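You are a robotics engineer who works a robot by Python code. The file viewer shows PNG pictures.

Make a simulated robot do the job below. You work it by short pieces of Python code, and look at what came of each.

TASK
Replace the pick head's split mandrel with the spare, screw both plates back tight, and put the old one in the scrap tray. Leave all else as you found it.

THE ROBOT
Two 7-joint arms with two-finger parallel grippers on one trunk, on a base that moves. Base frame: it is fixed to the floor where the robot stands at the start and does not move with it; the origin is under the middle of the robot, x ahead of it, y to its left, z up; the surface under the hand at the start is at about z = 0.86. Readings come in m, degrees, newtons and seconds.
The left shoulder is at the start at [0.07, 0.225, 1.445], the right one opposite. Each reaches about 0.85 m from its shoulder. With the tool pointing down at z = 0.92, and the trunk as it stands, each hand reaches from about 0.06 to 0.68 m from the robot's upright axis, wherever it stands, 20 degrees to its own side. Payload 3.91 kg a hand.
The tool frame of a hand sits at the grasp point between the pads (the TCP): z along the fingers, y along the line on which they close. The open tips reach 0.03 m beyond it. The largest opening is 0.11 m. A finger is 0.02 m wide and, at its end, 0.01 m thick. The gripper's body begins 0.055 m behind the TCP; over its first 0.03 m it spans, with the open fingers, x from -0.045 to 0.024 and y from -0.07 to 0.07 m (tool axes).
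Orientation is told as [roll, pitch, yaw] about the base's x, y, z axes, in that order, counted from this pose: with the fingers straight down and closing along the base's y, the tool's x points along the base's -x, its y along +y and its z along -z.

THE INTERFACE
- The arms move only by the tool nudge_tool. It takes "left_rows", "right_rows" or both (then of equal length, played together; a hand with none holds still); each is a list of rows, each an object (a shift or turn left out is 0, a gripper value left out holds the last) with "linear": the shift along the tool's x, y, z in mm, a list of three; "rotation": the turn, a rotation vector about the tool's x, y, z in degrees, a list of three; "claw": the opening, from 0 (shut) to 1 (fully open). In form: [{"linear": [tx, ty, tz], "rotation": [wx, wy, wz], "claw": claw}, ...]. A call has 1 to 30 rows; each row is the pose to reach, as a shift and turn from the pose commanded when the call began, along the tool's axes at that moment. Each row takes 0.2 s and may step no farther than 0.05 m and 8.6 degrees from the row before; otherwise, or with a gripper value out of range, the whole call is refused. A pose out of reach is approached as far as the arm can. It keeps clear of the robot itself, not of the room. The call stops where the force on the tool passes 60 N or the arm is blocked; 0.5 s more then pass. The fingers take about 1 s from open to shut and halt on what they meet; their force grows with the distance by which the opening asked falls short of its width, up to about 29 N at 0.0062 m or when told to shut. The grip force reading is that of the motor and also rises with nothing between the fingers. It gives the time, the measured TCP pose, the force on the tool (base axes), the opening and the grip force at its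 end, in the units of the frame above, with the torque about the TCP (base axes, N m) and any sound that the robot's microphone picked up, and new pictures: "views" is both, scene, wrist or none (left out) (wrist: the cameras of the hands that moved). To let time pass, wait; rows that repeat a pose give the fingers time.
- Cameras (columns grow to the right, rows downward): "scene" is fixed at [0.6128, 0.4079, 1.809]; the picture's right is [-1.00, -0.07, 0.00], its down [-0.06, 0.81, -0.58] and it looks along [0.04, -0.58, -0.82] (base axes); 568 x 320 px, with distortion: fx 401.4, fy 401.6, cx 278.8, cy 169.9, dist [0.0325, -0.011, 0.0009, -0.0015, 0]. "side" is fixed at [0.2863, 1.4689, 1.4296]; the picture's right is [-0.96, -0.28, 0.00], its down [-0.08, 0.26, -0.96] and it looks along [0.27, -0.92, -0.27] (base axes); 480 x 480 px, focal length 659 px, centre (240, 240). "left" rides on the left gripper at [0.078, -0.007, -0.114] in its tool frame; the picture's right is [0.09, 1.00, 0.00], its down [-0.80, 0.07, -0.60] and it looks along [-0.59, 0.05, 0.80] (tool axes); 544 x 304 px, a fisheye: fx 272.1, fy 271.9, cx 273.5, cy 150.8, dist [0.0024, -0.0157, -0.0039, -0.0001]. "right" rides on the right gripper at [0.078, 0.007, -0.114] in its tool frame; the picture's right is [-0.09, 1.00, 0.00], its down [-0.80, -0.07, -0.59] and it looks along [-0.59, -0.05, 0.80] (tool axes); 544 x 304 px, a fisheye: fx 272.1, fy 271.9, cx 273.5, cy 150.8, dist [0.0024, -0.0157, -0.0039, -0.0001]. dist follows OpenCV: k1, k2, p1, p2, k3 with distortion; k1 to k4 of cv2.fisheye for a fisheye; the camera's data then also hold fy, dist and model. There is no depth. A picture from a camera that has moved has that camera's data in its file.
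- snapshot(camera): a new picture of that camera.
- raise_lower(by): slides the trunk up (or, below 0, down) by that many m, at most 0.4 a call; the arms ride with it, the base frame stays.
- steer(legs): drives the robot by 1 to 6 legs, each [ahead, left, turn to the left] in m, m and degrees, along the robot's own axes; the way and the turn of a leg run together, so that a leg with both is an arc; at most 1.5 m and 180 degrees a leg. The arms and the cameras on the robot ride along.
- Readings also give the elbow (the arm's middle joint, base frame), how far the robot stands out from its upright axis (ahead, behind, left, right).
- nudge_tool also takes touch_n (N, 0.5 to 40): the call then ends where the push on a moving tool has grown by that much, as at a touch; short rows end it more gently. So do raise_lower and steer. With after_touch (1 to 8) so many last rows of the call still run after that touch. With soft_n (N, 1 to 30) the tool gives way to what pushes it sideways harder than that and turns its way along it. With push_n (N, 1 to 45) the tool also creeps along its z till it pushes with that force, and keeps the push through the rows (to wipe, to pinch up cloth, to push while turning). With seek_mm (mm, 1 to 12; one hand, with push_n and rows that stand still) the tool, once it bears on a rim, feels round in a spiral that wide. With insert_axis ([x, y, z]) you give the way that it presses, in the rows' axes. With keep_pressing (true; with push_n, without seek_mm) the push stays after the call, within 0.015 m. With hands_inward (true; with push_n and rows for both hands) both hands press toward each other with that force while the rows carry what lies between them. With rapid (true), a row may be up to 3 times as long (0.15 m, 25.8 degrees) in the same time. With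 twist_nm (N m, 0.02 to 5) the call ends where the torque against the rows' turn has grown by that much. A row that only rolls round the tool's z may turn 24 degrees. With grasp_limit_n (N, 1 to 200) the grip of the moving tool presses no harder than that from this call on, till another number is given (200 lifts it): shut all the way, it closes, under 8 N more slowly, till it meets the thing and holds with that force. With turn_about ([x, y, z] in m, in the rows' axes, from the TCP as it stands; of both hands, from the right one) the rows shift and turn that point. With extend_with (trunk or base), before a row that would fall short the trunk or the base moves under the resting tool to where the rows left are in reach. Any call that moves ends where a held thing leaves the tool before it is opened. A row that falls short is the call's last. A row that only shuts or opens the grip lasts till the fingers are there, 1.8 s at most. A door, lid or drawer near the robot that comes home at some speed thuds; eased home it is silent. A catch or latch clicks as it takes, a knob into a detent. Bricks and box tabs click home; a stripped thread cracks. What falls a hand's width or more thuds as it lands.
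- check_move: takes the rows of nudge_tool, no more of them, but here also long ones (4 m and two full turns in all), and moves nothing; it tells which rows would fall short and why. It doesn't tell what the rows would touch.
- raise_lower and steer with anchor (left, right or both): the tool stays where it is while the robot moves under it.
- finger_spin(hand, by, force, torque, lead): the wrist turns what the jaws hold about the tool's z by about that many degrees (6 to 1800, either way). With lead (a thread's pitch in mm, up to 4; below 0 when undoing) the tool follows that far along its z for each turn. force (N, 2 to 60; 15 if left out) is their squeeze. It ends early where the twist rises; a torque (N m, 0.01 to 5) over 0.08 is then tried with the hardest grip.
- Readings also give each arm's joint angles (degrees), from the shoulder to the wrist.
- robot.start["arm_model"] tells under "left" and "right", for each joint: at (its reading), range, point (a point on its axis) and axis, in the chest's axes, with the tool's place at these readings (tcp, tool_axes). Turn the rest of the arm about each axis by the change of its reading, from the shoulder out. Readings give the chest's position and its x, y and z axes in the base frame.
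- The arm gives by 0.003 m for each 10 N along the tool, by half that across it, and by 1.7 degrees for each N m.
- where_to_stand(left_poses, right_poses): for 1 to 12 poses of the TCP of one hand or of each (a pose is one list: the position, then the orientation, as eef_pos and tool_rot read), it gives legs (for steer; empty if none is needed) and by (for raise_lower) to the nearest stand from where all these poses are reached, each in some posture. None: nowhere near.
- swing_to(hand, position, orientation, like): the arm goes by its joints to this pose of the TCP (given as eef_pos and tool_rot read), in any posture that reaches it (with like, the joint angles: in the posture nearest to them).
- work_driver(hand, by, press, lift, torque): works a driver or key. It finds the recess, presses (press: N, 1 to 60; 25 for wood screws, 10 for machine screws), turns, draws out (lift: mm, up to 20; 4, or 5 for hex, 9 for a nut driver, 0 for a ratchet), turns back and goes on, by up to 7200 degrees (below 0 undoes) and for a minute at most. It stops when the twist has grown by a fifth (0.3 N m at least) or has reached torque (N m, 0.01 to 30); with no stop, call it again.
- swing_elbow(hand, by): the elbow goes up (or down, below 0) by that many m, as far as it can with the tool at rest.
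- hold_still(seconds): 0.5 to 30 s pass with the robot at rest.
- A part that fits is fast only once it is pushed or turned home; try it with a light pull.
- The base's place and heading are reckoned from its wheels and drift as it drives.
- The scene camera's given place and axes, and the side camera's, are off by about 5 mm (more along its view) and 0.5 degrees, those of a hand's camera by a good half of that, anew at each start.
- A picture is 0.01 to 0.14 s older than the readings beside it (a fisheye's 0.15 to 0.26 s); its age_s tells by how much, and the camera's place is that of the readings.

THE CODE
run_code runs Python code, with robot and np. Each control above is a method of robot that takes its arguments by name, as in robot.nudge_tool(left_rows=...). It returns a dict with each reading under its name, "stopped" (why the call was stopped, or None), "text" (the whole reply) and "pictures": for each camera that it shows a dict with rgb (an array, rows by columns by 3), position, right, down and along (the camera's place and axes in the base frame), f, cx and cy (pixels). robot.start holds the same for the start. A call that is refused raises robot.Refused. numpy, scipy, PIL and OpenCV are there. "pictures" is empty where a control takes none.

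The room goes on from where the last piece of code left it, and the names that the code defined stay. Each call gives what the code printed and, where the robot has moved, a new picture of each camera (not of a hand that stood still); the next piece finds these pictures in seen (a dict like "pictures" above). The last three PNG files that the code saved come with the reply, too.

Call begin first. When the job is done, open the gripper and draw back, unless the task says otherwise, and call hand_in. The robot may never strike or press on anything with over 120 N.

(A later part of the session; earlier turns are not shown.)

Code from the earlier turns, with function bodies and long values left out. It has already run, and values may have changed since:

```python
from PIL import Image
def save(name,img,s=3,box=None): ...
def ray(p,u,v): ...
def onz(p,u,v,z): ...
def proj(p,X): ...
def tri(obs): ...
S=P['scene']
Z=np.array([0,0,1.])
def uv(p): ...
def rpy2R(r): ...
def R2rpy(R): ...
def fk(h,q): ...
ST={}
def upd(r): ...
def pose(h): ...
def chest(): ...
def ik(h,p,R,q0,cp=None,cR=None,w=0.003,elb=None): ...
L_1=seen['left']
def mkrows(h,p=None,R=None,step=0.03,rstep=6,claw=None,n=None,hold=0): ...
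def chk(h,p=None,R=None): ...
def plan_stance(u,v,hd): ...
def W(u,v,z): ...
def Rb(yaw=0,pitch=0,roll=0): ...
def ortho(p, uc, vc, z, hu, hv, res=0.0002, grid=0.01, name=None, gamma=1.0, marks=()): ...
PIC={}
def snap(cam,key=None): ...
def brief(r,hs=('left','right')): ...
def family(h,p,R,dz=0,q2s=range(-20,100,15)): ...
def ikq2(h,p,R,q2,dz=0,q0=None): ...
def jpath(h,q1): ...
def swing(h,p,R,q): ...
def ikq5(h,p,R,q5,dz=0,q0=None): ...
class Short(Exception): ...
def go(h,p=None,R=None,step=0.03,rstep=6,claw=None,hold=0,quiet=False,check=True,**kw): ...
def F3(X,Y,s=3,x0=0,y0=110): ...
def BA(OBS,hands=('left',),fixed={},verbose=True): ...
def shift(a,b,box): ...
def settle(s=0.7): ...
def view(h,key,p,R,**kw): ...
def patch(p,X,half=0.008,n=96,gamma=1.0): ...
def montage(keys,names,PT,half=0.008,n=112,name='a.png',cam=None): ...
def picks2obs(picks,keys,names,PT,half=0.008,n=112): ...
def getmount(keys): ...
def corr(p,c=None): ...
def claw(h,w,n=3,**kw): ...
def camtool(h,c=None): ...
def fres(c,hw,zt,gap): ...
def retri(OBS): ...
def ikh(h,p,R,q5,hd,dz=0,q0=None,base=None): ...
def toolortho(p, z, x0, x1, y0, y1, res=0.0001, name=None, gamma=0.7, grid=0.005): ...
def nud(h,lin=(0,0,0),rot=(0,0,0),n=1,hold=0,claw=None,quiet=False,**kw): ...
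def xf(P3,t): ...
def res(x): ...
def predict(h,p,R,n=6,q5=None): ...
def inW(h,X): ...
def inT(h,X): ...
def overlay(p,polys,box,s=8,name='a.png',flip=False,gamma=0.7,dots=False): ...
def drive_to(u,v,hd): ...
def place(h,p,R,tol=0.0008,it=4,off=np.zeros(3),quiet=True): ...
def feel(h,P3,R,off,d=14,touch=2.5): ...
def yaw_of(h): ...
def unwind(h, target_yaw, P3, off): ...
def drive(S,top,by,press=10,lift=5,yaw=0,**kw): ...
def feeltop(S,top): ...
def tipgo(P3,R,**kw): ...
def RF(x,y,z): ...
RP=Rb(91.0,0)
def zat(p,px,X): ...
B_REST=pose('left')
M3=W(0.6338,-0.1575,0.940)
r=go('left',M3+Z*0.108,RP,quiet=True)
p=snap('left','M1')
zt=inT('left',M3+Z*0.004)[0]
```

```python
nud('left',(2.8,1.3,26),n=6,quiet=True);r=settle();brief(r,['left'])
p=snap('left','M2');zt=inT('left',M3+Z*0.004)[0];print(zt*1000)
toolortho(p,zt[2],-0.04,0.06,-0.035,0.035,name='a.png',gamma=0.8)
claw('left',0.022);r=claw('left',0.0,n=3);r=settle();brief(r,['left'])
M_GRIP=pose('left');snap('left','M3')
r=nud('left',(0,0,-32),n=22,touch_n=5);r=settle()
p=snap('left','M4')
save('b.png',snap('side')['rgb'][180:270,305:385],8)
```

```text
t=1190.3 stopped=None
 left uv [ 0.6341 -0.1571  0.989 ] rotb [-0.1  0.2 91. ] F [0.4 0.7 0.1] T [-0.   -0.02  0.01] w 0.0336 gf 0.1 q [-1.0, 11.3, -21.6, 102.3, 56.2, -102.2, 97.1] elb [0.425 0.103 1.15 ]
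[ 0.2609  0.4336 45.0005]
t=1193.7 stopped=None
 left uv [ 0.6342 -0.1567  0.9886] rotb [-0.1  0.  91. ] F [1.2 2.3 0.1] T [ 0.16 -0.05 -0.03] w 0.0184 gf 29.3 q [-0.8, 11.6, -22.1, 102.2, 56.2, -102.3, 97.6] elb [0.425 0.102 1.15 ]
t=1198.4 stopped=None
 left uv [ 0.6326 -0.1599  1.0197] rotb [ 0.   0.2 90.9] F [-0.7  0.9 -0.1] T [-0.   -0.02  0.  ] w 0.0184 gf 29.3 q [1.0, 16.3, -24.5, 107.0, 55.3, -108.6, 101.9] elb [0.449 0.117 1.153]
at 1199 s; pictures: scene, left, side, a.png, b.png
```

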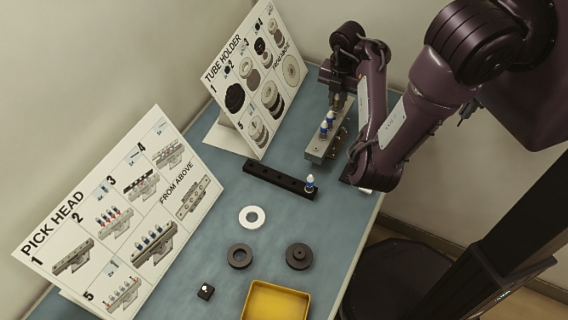

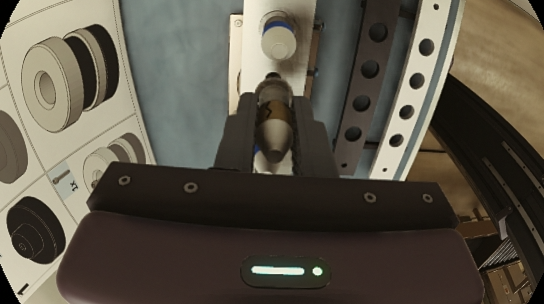

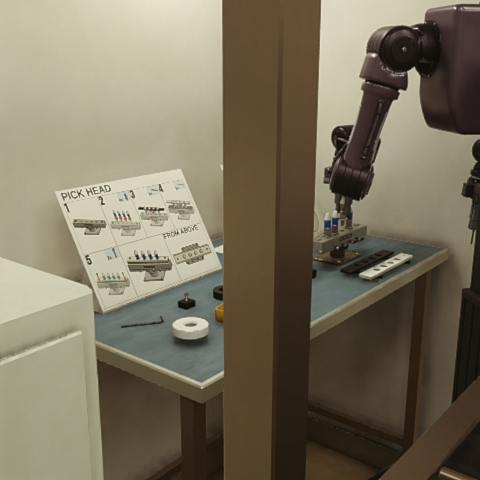

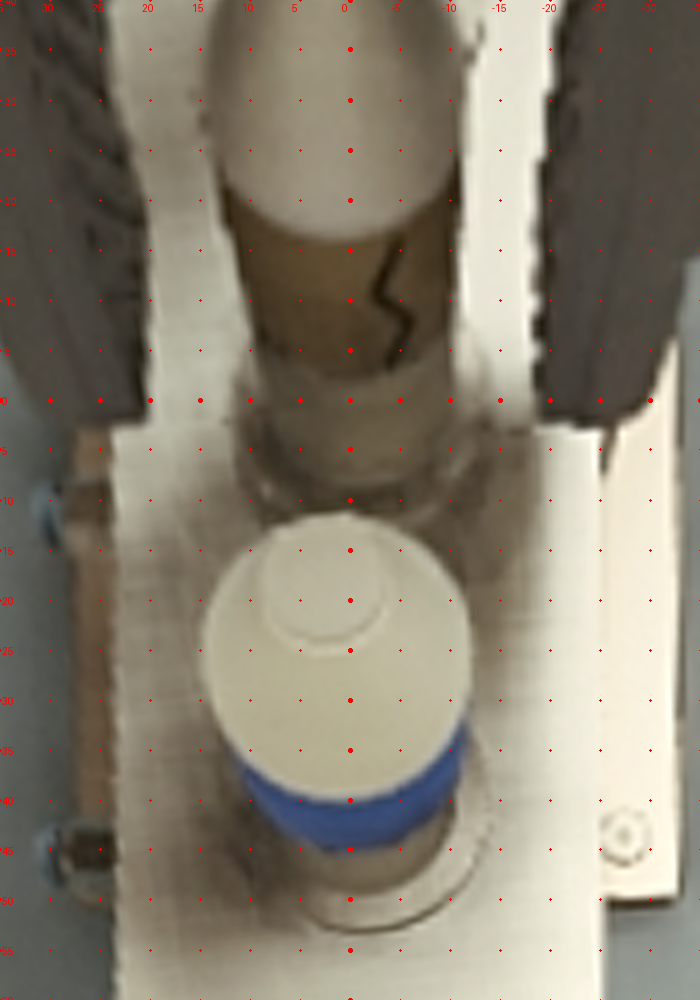

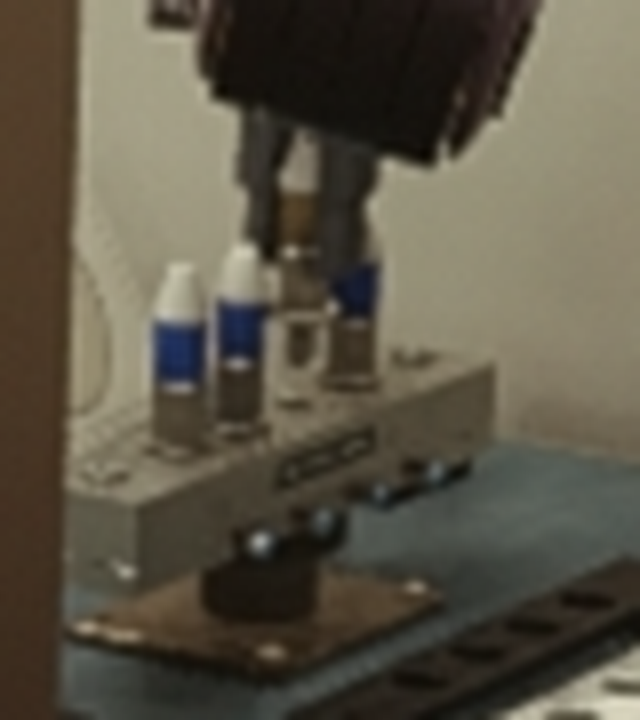

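```python
r=go('left',W(0.57,-0.158,1.022),RP,step=0.015,quiet=True);settle(0.5);snap('left','M5')
r=go('left',W(0.56,0.10,1.03),Rb(100,0))
r=go('left',W(0.55,0.27,1.02),Rb(110,0));settle()
p=snap('left','T0')
ortho(corr(p),0.57,0.33,0.885,0.14,0.16,res=0.0003,grid=0.02,name='a.png')
for X,Y in [(762,842),(930,880)]: print(uv(onz(S,X/3,Y/3,0.888)))
```

```text
t=1203.8 stopped=None
 left uv [0.5611 0.0942 1.033 ] rotb [ -0.1  -0.4 100.3] F [0.1 0.3 0.4] T [-0.03 -0.    0.02] w 0.0184 gf 28.7 q [-41.2, 4.1, 12.4, 134.6, 66.1, -101.9, 67.3] elb [0.26  0.209 1.204]
t=1205.5 stopped=None
 left uv [0.5498 0.2735 1.0183] rotb [  0.    0.3 109.7] F [ 0.1 -0.6 -0.9] T [-0.02 -0.01  0.  ] w 0.0184 gf 29.1 q [-25.4, -10.1, 58.0, 119.4, 66.9, -108.1, 26.4] elb [0.268 0.12  1.173]
[0.6076 0.3463 0.888 ]
[0.4784 0.3128 0.888 ]
at 1206 s; pictures: scene, left, side, a.png
```

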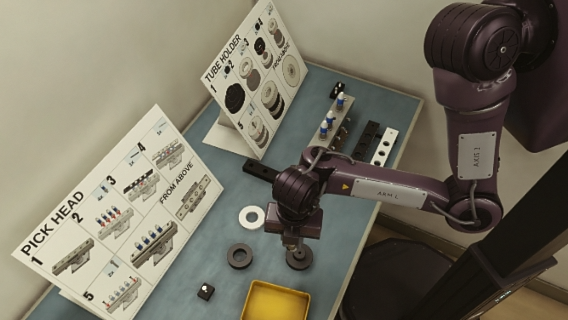

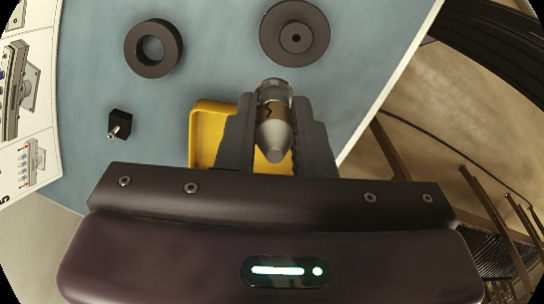

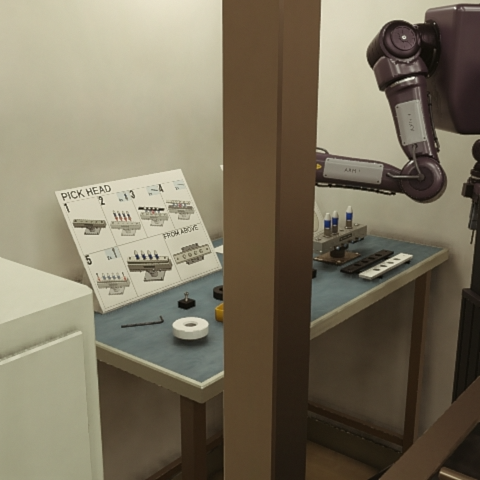

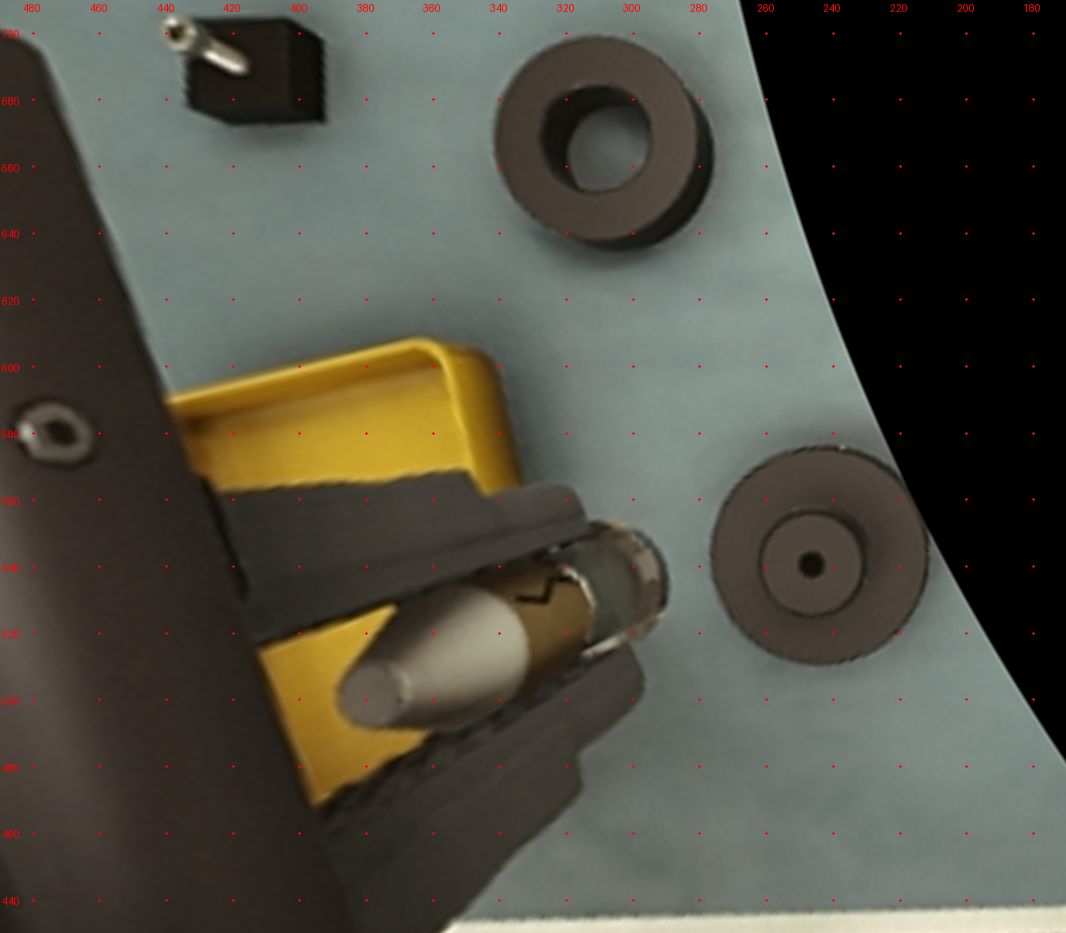

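```python
a=onz(L_1,222,125,0.888);b=onz(L_1,285,136,0.888);print(uv(a),uv(b),np.linalg.norm(a-b))
TC=W(0.533,0.381,0.863)
RT=Rb(55,-40)
MT=np.array([0,0,0.0665])
dirT=W(np.cos(np.radians(50)),np.sin(np.radians(50)),0)
tgt=TC+0.030*dirT+Z*0.004
predict('left',W(0.55,0.33,0.99),Rb(100,-5));chk('left',W(0.55,0.33,0.99),Rb(100,-5))
predict('left',tgt+Z*0.05-RT@MT,RT);chk('left',tgt+Z*0.05-RT@MT,RT)
```

```text
[0.4607 0.3218 0.888 ] [0.4369 0.4025 0.888 ] 0.08407272500357331
   [ -25.  -10.   59.  119.   67. -107.   24.] 0.0 elb [0.27  0.124 1.168] wr [0.55  0.28  1.204]
   [ -24.  -10.   60.  117.   66. -105.   21.] 0.0 elb [0.275 0.122 1.165] wr [0.551 0.287 1.199]
   [ -22.  -10.   62.  115.   66. -104.   18.] 0.0 elb [0.281 0.12  1.163] wr [0.551 0.294 1.194]
   [ -21.   -9.   64.  114.   66. -102.   15.] 0.0 elb [0.287 0.117 1.16 ] wr [0.552 0.3   1.189]
   [ -19.   -9.   66.  112.   65. -101.   12.] 0.0 elb [0.294 0.113 1.158] wr [0.552 0.307 1.184]
   [-17.  -9.  68. 110.  64. -99.   8.] 0.0 elb [0.301 0.109 1.155] wr [0.553 0.314 1.179]
every row is in reach
   [-23. -14.  59. 121.  66. -97.  16.] 0.0 elb [0.265 0.102 1.167] wr [0.541 0.267 1.199]
   [-13. -21.  69. 121.  59. -84.   3.] 0.0 elb [0.281 0.044 1.162] wr [0.529 0.262 1.186]
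   [ 18. -23.  97. 121.  52. -66. -29.] 0.0 elb [ 0.384 -0.052  1.172] wr [0.515 0.259 1.171]
   [ 31. -23. 116. 121.  22. -58. -28.] 0.0 elb [ 0.424 -0.087  1.196] wr [0.498 0.259 1.154]
   [ 32. -23. 126. 119.  -3. -52. -21.] 0.0 elb [ 0.425 -0.089  1.198] wr [0.478 0.262 1.134]
   [ 28. -23. 131. 115. -21. -45. -16.] 0.0 elb [ 0.411 -0.077  1.188] wr [0.458 0.269 1.113]
left hand would fall short: row 3, 4, 5, 6, 7, 8 (row 3: the arm would meet the robot's body; short by 0.014 m and 8.0 degrees; another posture of the arm reaches the last pose; with extend_with the robot looks for a place from which the rows are in reach)
at 1206 s; pictures: scene, side
```

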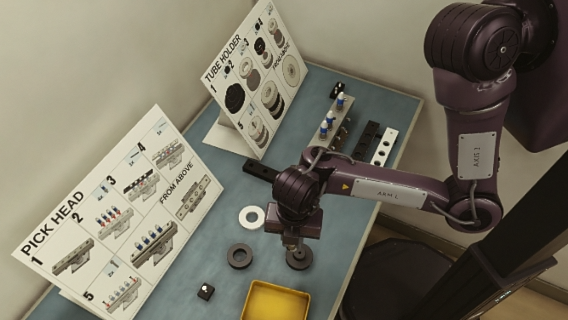

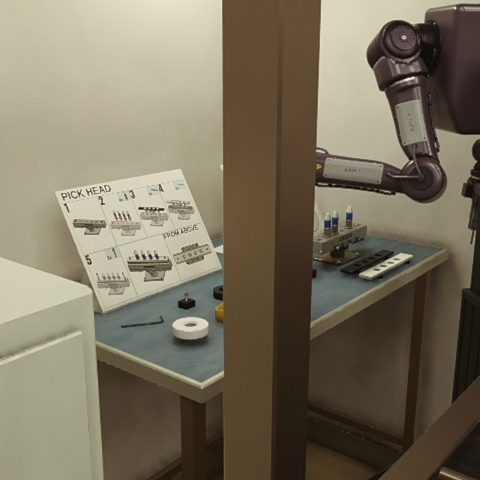

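```python
r=go('left',W(0.54,0.35,0.975),Rb(110,0));settle()
p=snap('left','T1')
ortho(corr(p),0.53,0.37,0.887,0.11,0.11,res=0.00025,grid=0.02,name='a.png')
for yaw,pit in [(14,-40),(14,40),(194,-40),(194,40),(104,-30),(104,30),(140,-35),(140,35),(30,-35)]:
    R=Rb(yaw,pit);d=R[:,2].copy();d[2]=0;d/=np.linalg.norm(d)
    for q5 in [-40,0,40]:
        q,e,el=ikq5('left',TC+0.03*d-R@MT,R,q5,0,[0,10,70,110,0,-80,0])
        if e<1e-3: print(yaw,pit,np.round(q),np.round(el,2))
```

```text
t=1207.7 stopped=None
 left uv [0.5421 0.3535 0.9733] rotb [  0.1  -0.3 110.1] F [ 0.4  0.2 -0.4] T [ 0.03 -0.01  0.01] w 0.0184 gf 28.6 q [-10.0, -5.9, 80.0, 102.4, 60.9, -99.8, 9.3] elb [0.338 0.093 1.146]
14 -40 [-40. -20.  77.  95. -40. -11.  20.] [0.19 0.13 1.22]
14 40 [  -8.   18.   89.   59.  -40. -115.    4.] [0.42 0.19 1.16]
14 40 [ -13.   15.   74.   64.    0. -112.  -26.] [0.4  0.19 1.16]
14 40 [ -17.   20.   59.   59.   40. -115.  -57.] [0.4  0.21 1.18]
194 -40 [ -13.   15.   74.   64.    0. -112.  154.] [0.4  0.19 1.16]
194 -40 [ -17.   20.   59.   59.   40. -115.  123.] [0.4  0.21 1.18]
194 40 [ -40.  -20.   77.   95.  -40.  -11. -160.] [0.19 0.13 1.22]
104 -30 [-52.   9.  47. 100. -40. -71. 148.] [0.25 0.27 1.25]
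104 -30 [-43.  -3.  49. 102.   0. -75. 101.] [0.23 0.2  1.22]
104 -30 [-30.  -9.  53. 100.  40. -71.  54.] [0.26 0.14 1.18]
104 30 [   9.   18.  137.   71.  -40. -112.   53.] [0.48 0.14 1.16]
104 30 [   6.   12.  122.   75.    0. -110.   24.] [0.45 0.13 1.15]
104 30 [  -1.   12.  108.   71.   40. -112.   -5.] [0.43 0.15 1.15]
140 -35 [-28.   5.  63.  87. -40. -96. 157.] [0.31 0.2  1.18]
140 -35 [-32.   5.  53.  90.   0. -96. 127.] [0.3  0.2  1.18]
140 -35 [-32.   9.  43.  87.  40. -96.  96.] [0.31 0.22 1.19]
140 35 [  16.   16.  141.   80.    0. -105.   41.] [0.49 0.11 1.16]
140 35 [  10.   14.  129.   77.   40. -107.   12.] [0.47 0.12 1.16]
at 1208 s; pictures: scene, left, side, a.png
```

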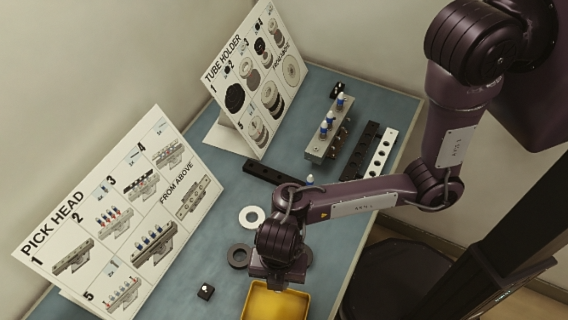

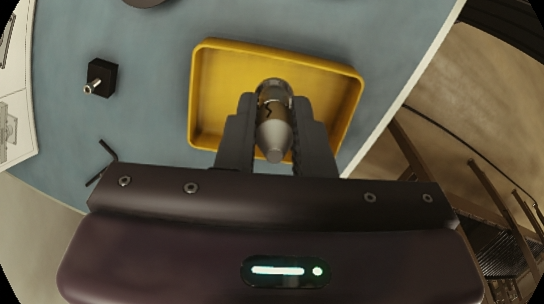

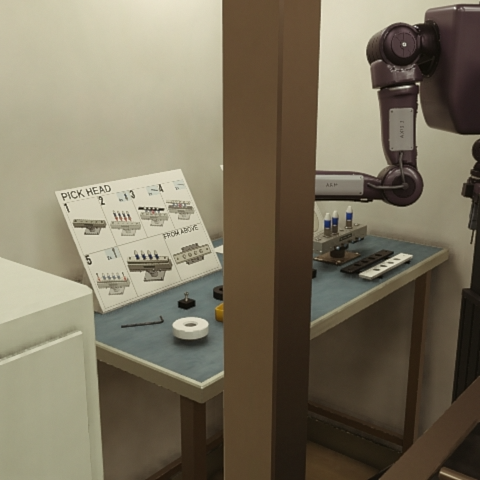

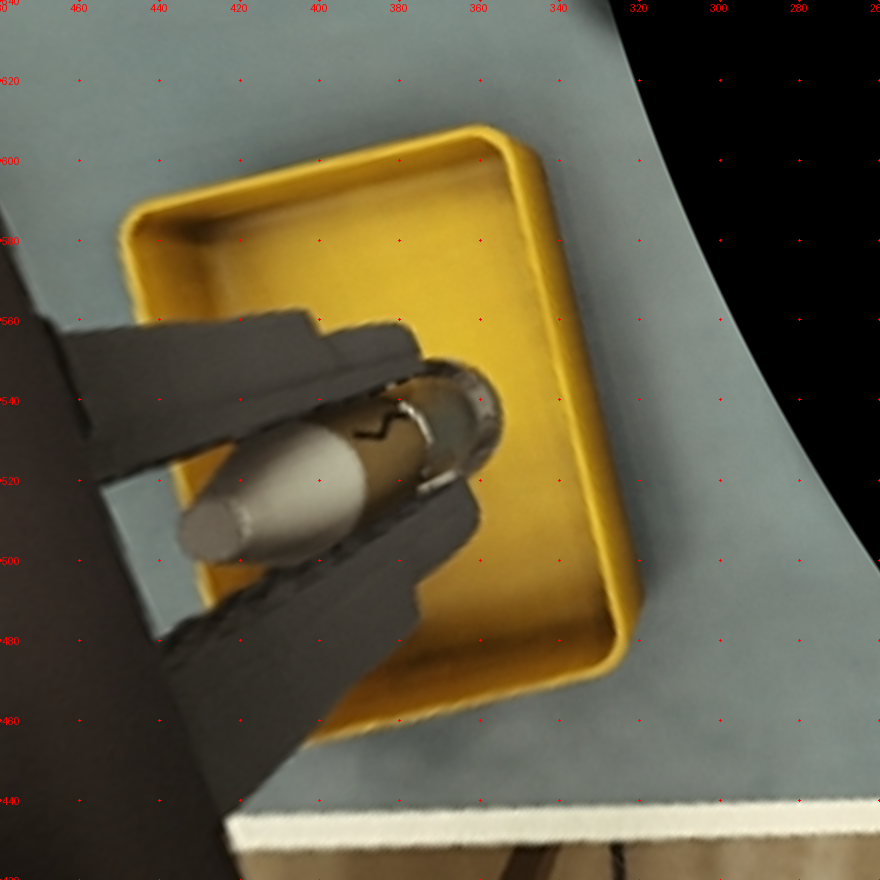

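```python
TC=W(0.5295,0.3865,0.863)
RT=Rb(160,-40);dT=W(np.cos(np.radians(160)),np.sin(np.radians(160)),0)
tgt=TC+0.030*dT
r=go('left',W(0.54,0.37,0.975),Rb(160,0))
predict('left',tgt+Z*0.04-RT@MT,RT)
r=go('left',tgt+Z*0.04-RT@MT,RT)
r=go('left',tgt+Z*0.014-RT@MT,RT);settle(0.5)
d=RT.T@(-Z*15)
r=nud('left',d,n=20,touch_n=2.5);settle();print(uv(inW('left',MT)[0]))
snap('left','T2')
```

```text
t=1210.7 stopped=None
 left uv [0.5398 0.3699 0.975 ] rotb [ -0.1   0.1 159.8] F [-0.3  0.7 -1. ] T [-0.02 -0.01  0.01] w 0.0184 gf 28.8 q [-11.6, -2.5, 79.9, 99.0, 68.8, -101.7, 51.3] elb [0.341 0.117 1.148]
   [ -19.   -0.   70.   98.   69. -103.   61.] 0.0 elb [0.324 0.148 1.156] wr [0.56  0.364 1.16 ]
   [ -25.    3.   62.   95.   68. -105.   70.] 0.0 elb [0.315 0.179 1.168] wr [0.581 0.359 1.153]
   [ -29.    8.   54.   92.   67. -108.   78.] 0.0 elb [0.315 0.208 1.18 ] wr [0.602 0.354 1.143]
   [ -32.   13.   48.   88.   65. -111.   85.] 0.0 elb [0.324 0.232 1.191] wr [0.621 0.349 1.131]
   [ -34.   18.   42.   84.   62. -115.   91.] 0.0 elb [0.337 0.25  1.2  ] wr [0.639 0.344 1.116]
   [ -33.   19.   42.   81.   49. -115.  103.] 0.0 elb [0.344 0.251 1.199] wr [0.656 0.34  1.099]
t=1213.1 stopped=None
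 left uv [0.5407 0.3817 0.9534] rotb [  0.1 -39.9 160.1] F [-0.2 -0.4 -0.4] T [ 0.01 -0.04 -0.01] w 0.0184 gf 29.1 q [-33.0, 19.3, 40.9, 80.4, 52.3, -115.4, 100.0] elb [0.346 0.247 1.202]
t=1213.9 stopped=None
 left uv [0.542  0.3814 0.9267] rotb [  0.2 -39.7 160. ] F [ 0.6  0.2 -0.1] T [-0.01 -0.   -0.01] w 0.0184 gf 29.1 q [-28.4, 18.2, 41.3, 74.3, 52.2, -110.1, 99.1] elb [0.356 0.231 1.187]
t=1218.4 stopped=stopped in row 18 (left hand): the force on the tool changed by as much as was asked; the commanded pose now lies on the row's line, as far along as the tool got
 left uv [0.5403 0.38   0.9167] rotb [  0.2 -39.8 159.9] F [ 0.6 -0.4  0.3] T [ 0.02  0.03 -0.05] w 0.0184 gf 29.7 q [-26.8, 17.8, 41.3, 72.2, 52.1, -108.3, 99.0] elb [0.362 0.225 1.185]
  >> stopped in row 18 (left hand): the force on the tool changed by as much as was asked; the commanded pose now lies on the row's line, as far along as the tool got
[0.5001 0.3944 0.8657]
at 1219 s; pictures: scene, left, side
```

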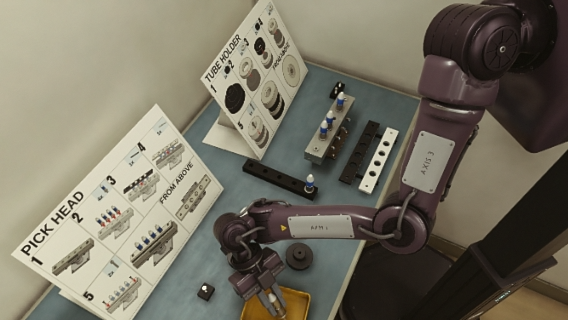

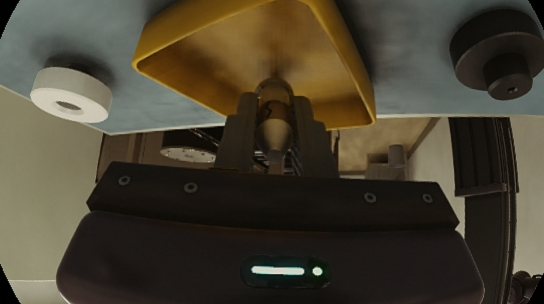

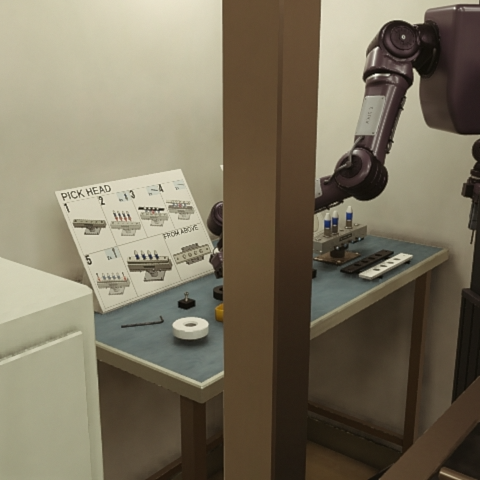

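```python
r=claw('left',0.034,n=4);brief(r,['left']);r=settle(1.5);brief(r,['left'])
r=go('left',W(0.54,0.38,0.95),RT,quiet=True)
r=go('left',W(0.54,0.36,0.975),Rb(160,0),quiet=True)
claw('left',0.06)
r=go('left',W(0.54,0.35,0.975),Rb(125,0));settle()
p=snap('left','T3');save('a.png',p['rgb'][::-1,::-1][120:304,130:420],4)
```

```text
t=1220.5 stopped=None
 left uv [0.5405 0.3795 0.9168] rotb [  0.1 -40.3 160.2] F [0.  0.7 0.4] T [0.02 0.02 0.03] w 0.0347 gf 0.0 q [-26.8, 18.0, 40.9, 72.1, 52.1, -108.5, 99.4] elb [0.36  0.228 1.186]
t=1222.0 stopped=None
 left uv [0.5405 0.3796 0.9169] rotb [  0.1 -40.3 160.2] F [-0.6 -0.3 -0.7] T [-0.03  0.03 -0.02] w 0.0347 gf 0.0 q [-26.8, 18.0, 40.9, 72.1, 52.1, -108.5, 99.4] elb [0.36  0.228 1.186]
t=1228.0 stopped=None
 left uv [0.5397 0.3491 0.9746] rotb [ -0.1   0.  125. ] F [0.1 0.2 0.4] T [ 0.01 -0.02 -0.01] w 0.0592 gf 0.1 q [-6.4, -9.4, 85.4, 105.8, 44.8, -98.0, 34.5] elb [0.338 0.07  1.148]
at 1229 s; pictures: scene, left, side, a.png
```

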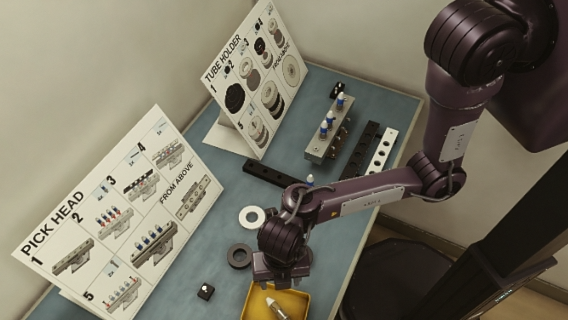

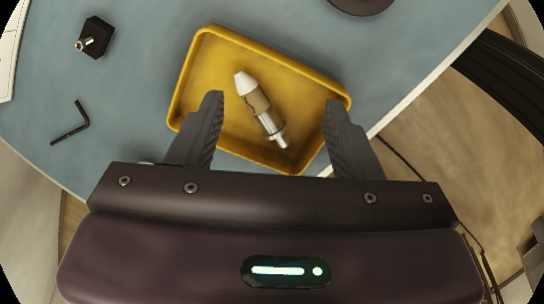

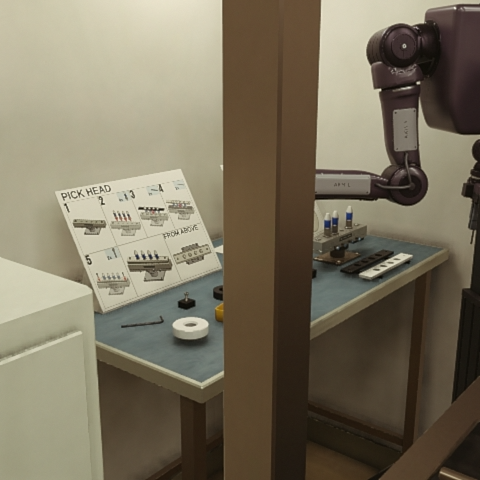

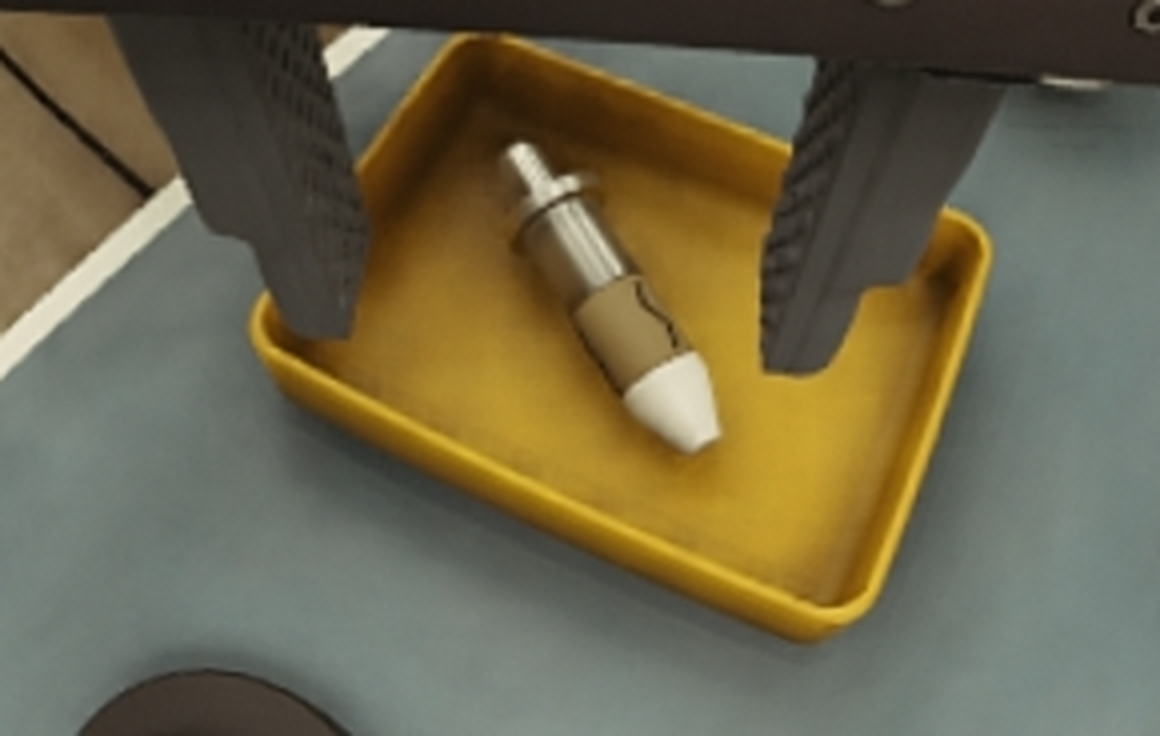

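```python
claw('left',0.034)
r=go('left',W(0.58,0.22,1.0),Rb(115,0))
SP=W(0.6045,0.0625,0.882)
r=go('left',SP+Z*0.115,RP)
place('left',SP+Z*0.08,RP,quiet=False,tol=0.0015,it=2)
p=snap('left','S0');zt=inT('left',SP+Z*0.004)[0];print(zt*1000)
toolortho(p,zt[2],-0.045,0.035,-0.035,0.035,name='a.png',gamma=0.8)
```

```text
t=1232.1 stopped=None
 left uv [0.5779 0.2218 0.9998] rotb [  0.    0.  114.9] F [-0.6  0.1 -0.1] T [ 0.    0.   -0.02] w 0.0347 gf 0.0 q [-23.9, -11.2, 48.6, 119.8, 62.1, -102.1, 44.2] elb [0.274 0.107 1.167]
t=1233.8 stopped=None
 left uv [0.6062 0.0606 0.9935] rotb [ 0.1 -0.5 91.1] F [ 0.8  0.7 -0.2] T [ 0.04 -0.02  0.  ] w 0.0347 gf 0.0 q [-29.3, 1.4, 12.5, 122.8, 57.1, -98.3, 63.5] elb [0.29  0.163 1.172]
t=1236.2 stopped=None
 left uv [0.6034 0.0651 0.9638] rotb [-0.1  0.  90.6] F [ 0.  -0.1 -0.3] T [ 0.02 -0.01 -0.01] w 0.0347 gf 0.0 q [-25.7, -7.5, 18.0, 117.7, 56.6, -91.6, 54.2] elb [0.272 0.119 1.166]
place err [-1.1  2.6  1.8] iters 2
[ 2.5785 -0.9671 77.8018]
at 1236 s; pictures: scene, left, side, a.png
```

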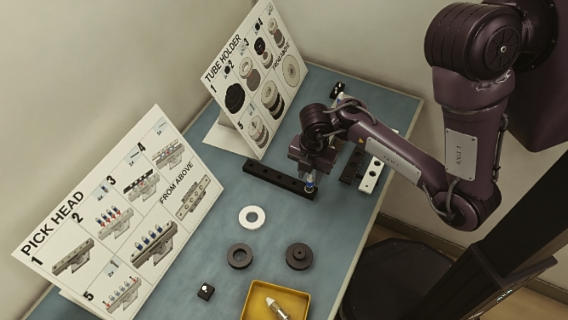

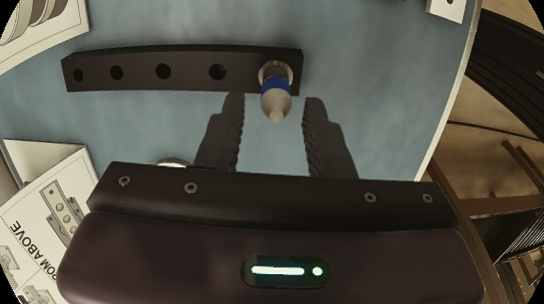

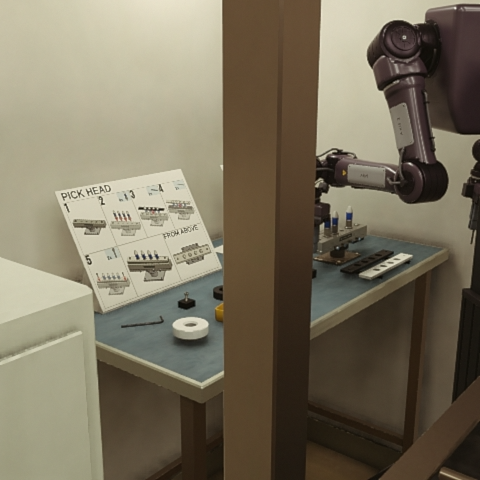

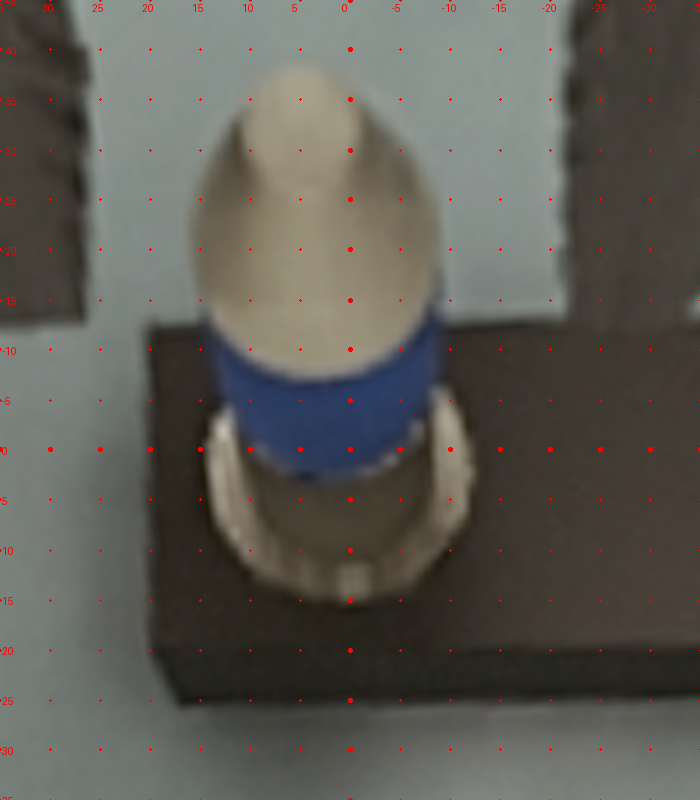

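```python
nud('left',(1.3,1.0,33),n=8,quiet=True);r=settle();brief(r,['left'])
p=snap('left','S1');zt=inT('left',SP+Z*0.004)[0];print(zt*1000)
toolortho(p,zt[2],-0.03,0.03,-0.03,0.03,name='a.png',gamma=0.8)
```

```text
t=1238.7 stopped=None
 left uv [0.6036 0.0642 0.9449] rotb [-0.1  0.  90.6] F [-0.2  0.4  0.5] T [0.01 0.02 0.04] w 0.0347 gf 0.0 q [-20.9, -10.4, 19.9, 112.5, 68.1, -87.8, 39.8] elb [0.282 0.094 1.161]
[ 1.7096 -0.745  58.9014]
at 1239 s; pictures: scene, left, side, a.png
```

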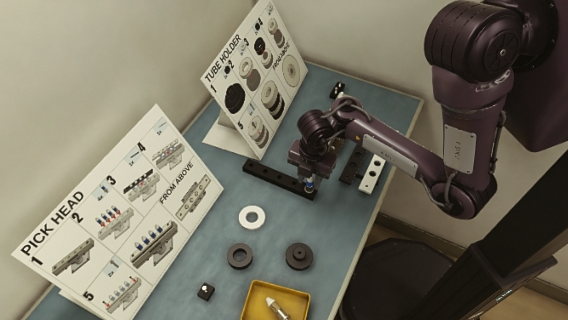

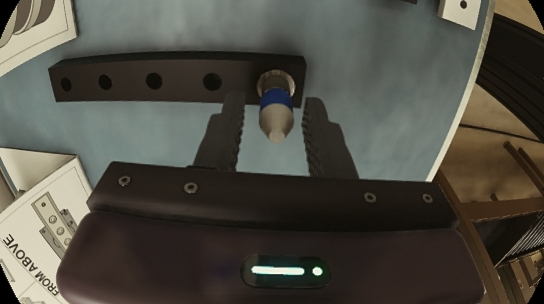

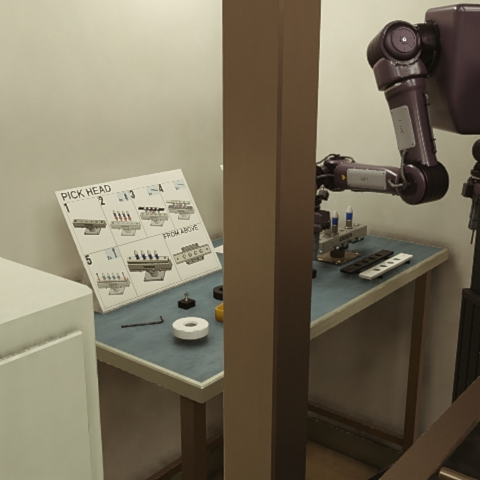

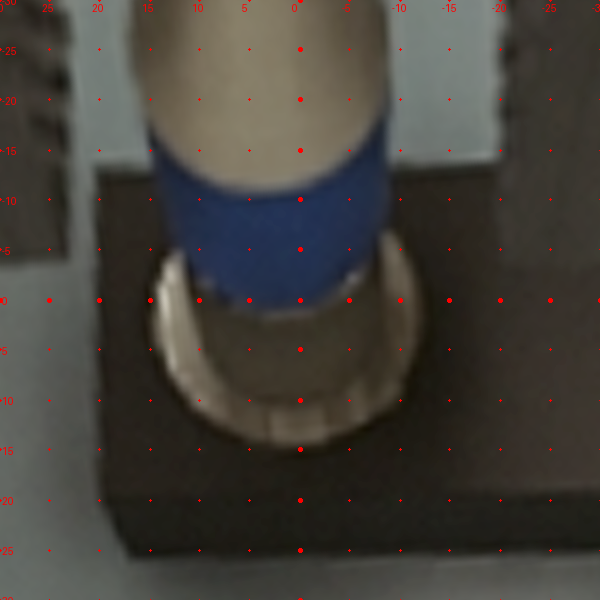

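```python
def nud(h,lin=(0,0,0),rot=(0,0,0),n=1,hold=0,claw=None,quiet=False,**kw):
    rows=[]
    for i in list(range(1,n+1))+[n]*hold:
        row={'linear':[float(a)*i/n for a in lin],'rotation':[float(a)*i/n for a in rot]}
        if claw is not None: row['claw']=float(claw)
        rows.append(row)
    r=upd(robot.nudge_tool(**{h+'_rows':rows},**kw))
    if not quiet or r['stopped'] or 'out of reach' in r['text']: brief(r,[h])
    return r
chk('left',SP+Z*0.049,RP)
for dz in [0,-0.03,-0.06]:
    for q5 in [-30,0,30,60,80]:
        q,e,el=ikq5('left',SP+Z*0.049,RP,q5,dz,ST['left_joint angles']);print(dz,np.round(q),round(e,3),np.round(el,3))
```

```text
left hand would fall short: row 1 (row 1: the arm would meet the robot's body; short by 0.014 m and 0.0 degrees; another posture of the arm reaches the last pose; with extend_with the robot looks for a place from which the rows are in reach)
0 [-24. -16.  39. 114. -30. -85. 119.] 0.0 [0.256 0.085 1.17 ]
0 [-25. -17.  32. 115.   0. -85.  95.] 0.0 [0.249 0.086 1.174]
0 [-24. -16.  26. 114.  30. -85.  71.] 0.0 [0.256 0.086 1.17 ]
0 [-20. -14.  22. 111.  60. -85.  45.] 0.0 [0.278 0.079 1.161]
0 [-15. -13.  23. 108.  80. -84.  25.] 0.0 [0.299 0.065 1.155]
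-0.03 [-22. -20.  41. 119. -30. -90. 115.] 0.0 [0.253 0.065 1.142]
-0.03 [-26. -17.  32. 120.   0. -89.  95.] 0.0 [0.246 0.086 1.145]
-0.03 [-27. -12.  23. 119.  30. -90.  74.] 0.0 [0.255 0.107 1.142]
-0.03 [-25.  -6.  16. 116.  60. -92.  54.] 0.0 [0.282 0.127 1.134]
-0.03 [-23.   1.  11. 114.  80. -95.  41.] 0.0 [0.309 0.147 1.13 ]
-0.06 [-20. -23.  43. 124. -30. -95. 112.] 0.006 [0.253 0.047 1.113]
-0.06 [-26. -17.  32. 125.   0. -94.  95.] 0.0 [0.245 0.086 1.116]
-0.06 [-29.  -9.  22. 124.  30. -95.  77.] 0.0 [0.258 0.126 1.114]
-0.06 [-29.   2.  12. 122.  60. -98.  61.] 0.0 [0.292 0.166 1.11 ]
-0.06 [ -28.   11.    5.  119.   80. -103.   51.] 0.0 [0.329 0.199 1.113]
at 1239 s; pictures: scene, side
```

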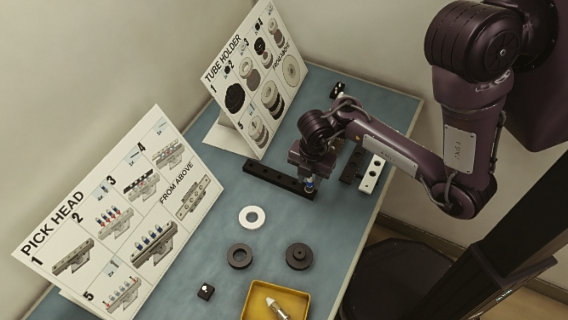

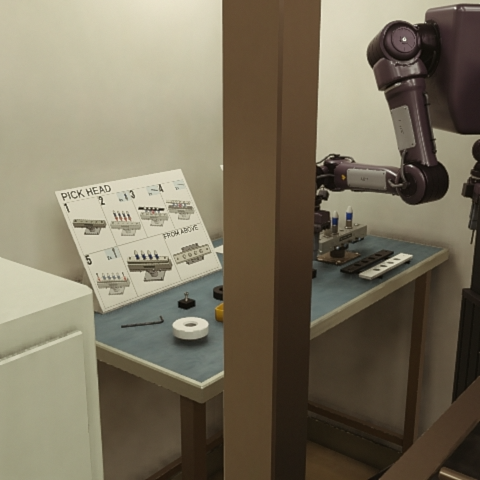

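```python
nud('left',(0,0,-62),n=6,quiet=True)
r=upd(robot.raise_lower(by=-0.05));brief(r)
r=go('left',W(0.6026,0.0630,0.945),RP,step=0.01,quiet=True);settle(0.5)
p=snap('left','S1');zt=inT('left',SP+Z*0.004)[0];print(zt*1000)
toolortho(p,zt[2],-0.03,0.03,-0.03,0.03,name='a.png',gamma=0.8)
```

```text
t=1241.5 stopped=None
 left uv [0.6041 0.0648 0.9543] rotb [-0.1  0.  90.6] F [ 0.1 -0.3 -0.5] T [-0.03 -0.01 -0.02] w 0.0347 gf 0.1 q [-30.0, 7.1, 9.5, 123.6, 68.0, -101.7, 57.7] elb [0.306 0.188 1.125]
 right uv [ 0.3071 -0.3134  0.9489] rotb [-0.1 -5.4 38.4] F [ 0.3  0.3 -0.9] T [0.   0.02 0.02] w 0.0047 gf 28.6 q [-36.1, 3.0, -12.5, 128.5, -18.5, -90.2, -47.6] elb [-0.037 -0.181  1.141]
[-0.4631 -0.6327 58.1993]
at 1243 s; pictures: scene, right, side, a.png
```

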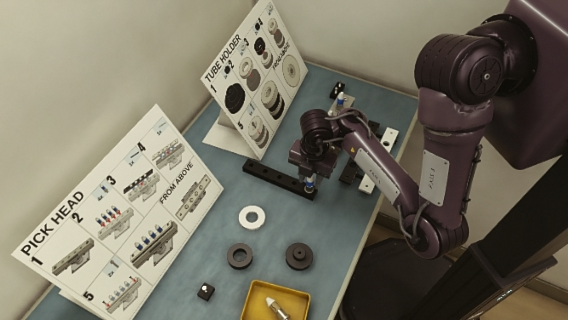

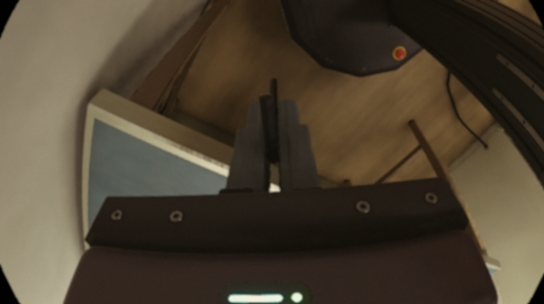

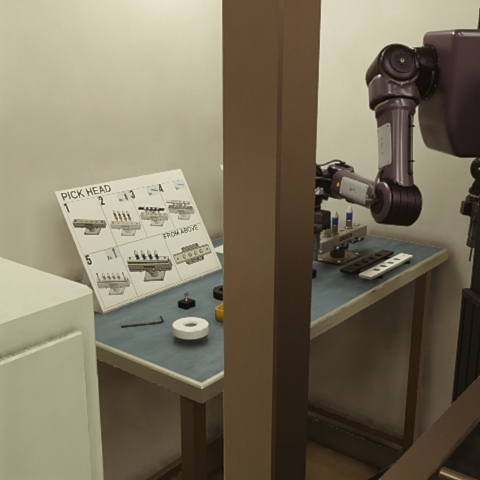

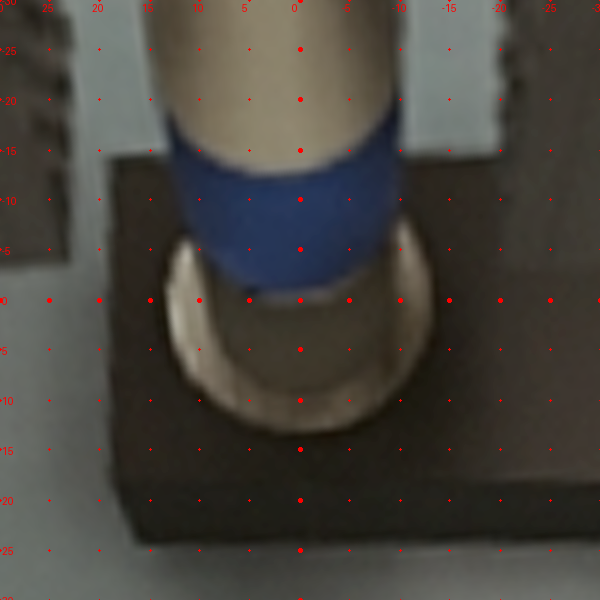

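```python
nud('left',(0,0,13.5),n=4,quiet=True);r=settle(0.5);brief(r,['left'])
claw('left',0.022);r=claw('left',0.0,n=3);r=settle();brief(r,['left'])
S_GRIP=pose('left');snap('left','S2')
r=nud('left',(0,0,-34),n=20,touch_n=5);r=settle(0.5)
p=snap('left','S3')
save('a.png',np.hstack([PIC[k]['rgb'][::-1,::-1][125:250,220:320] for k in ['M5','S2','S3']]),5)
```

```text
t=1245.0 stopped=None
 left uv [0.6037 0.0624 0.9321] rotb [ 0.   0.  91.2] F [ 1.2 -1.  -0.1] T [ 0.01 -0.02 -0.04] w 0.0347 gf 0.1 q [-28.0, -0.3, 12.8, 120.4, 64.1, -96.3, 55.3] elb [0.287 0.156 1.121]
t=1248.0 stopped=None
 left uv [0.603  0.0622 0.9321] rotb [ 0.1  0.  91.2] F [-0.7  0.   0.2] T [-0.01 -0.01  0.02] w 0.0186 gf 29.4 q [-28.0, -0.1, 12.7, 120.3, 64.0, -96.5, 55.4] elb [0.291 0.155 1.12 ]
t=1252.3 stopped=None
 left uv [0.603  0.0616 0.9647] rotb [ 0.1 -0.1 91.2] F [-0.2  0.8  0. ] T [-0.    0.01 -0.04] w 0.0186 gf 28.7 q [-31.1, 7.3, 10.1, 126.0, 62.7, -102.9, 63.6] elb [0.305 0.19  1.129]
at 1253 s; pictures: scene, left, side, a.png
```

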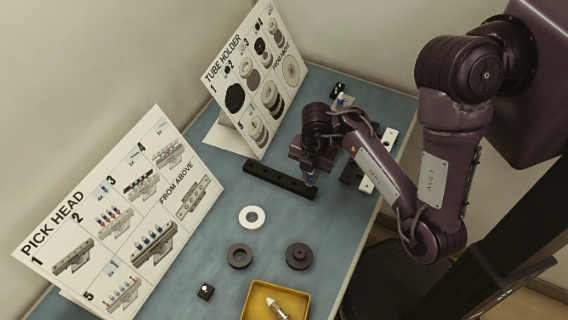

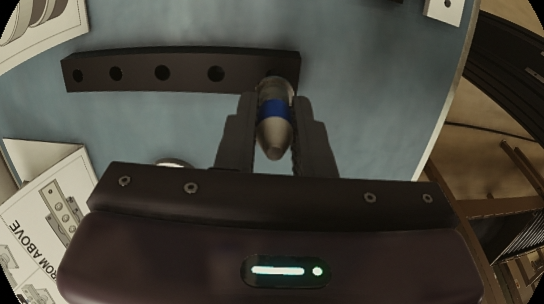

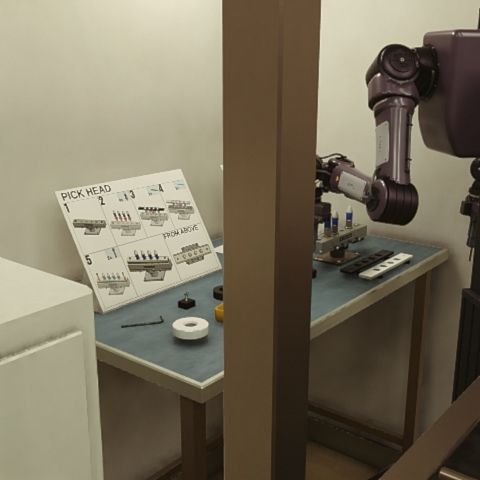

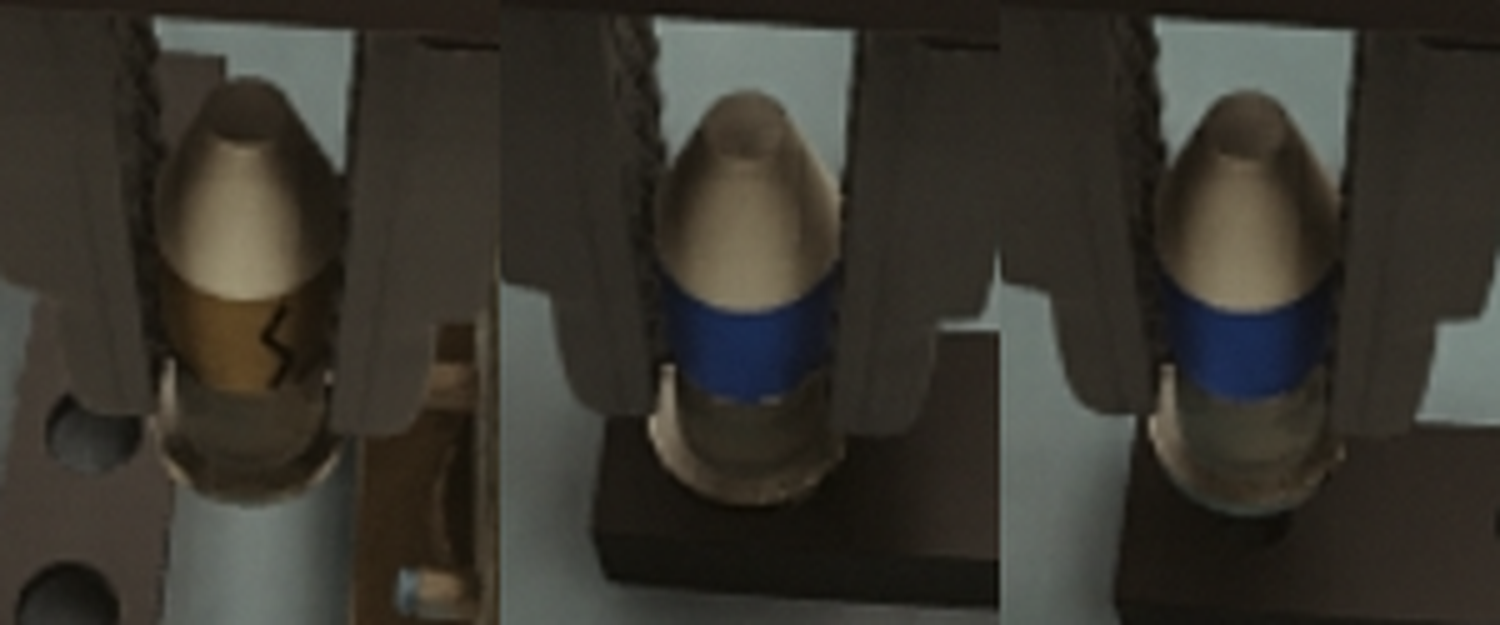

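```python
r=upd(robot.raise_lower(by=0.05));brief(r,['left'])
r=go('left',W(0.57,0.0,1.025),RP,quiet=True)
r=go('left',W(0.57,-0.157,1.025),RP,quiet=True)
r=go('left',W(0.634,-0.157,1.022),RP,step=0.012,quiet=True);settle(0.5)
place('left',W(0.6342,-0.157,1.016),RP,tol=0.001,it=2,quiet=False)
p=snap('left','S4');zt=inT('left',M3+Z*0.0)[0];print(zt*1000)
A=toolortho(p,zt[2],-0.02,0.065,-0.035,0.035,gamma=0.8)
B=toolortho(PIC['M3'],PIC['M3']['tcp'][2]-0.940,-0.02,0.065,-0.035,0.035,gamma=0.8)
Image.fromarray(np.hstack([np.array(A),np.array(B)])).save('a.png')
```

```text
t=1254.0 stopped=None
 left uv [0.6038 0.0622 1.0141] rotb [ 0.1 -0.1 91.2] F [-0.7  0.3 -0.6] T [-0.   -0.02  0.  ] w 0.0186 gf 29.3 q [-31.2, 7.6, 10.2, 126.2, 62.6, -103.2, 63.8] elb [0.304 0.193 1.179]
t=1260.9 stopped=None
 left uv [ 0.6354 -0.1592  1.0158] rotb [-0.1 -0.1 90.6] F [-0.1 -0.1 -1.1] T [-0.01 -0.05  0.  ] w 0.0186 gf 29.1 q [-0.7, 13.6, -21.0, 107.0, 47.8, -106.7, 105.2] elb [0.434 0.112 1.147]
place err [ 1.2 -2.2 -0.2] iters 2
[-1.5455  1.6873 75.8   ]
at 1261 s; pictures: scene, right, left, side, a.png
```

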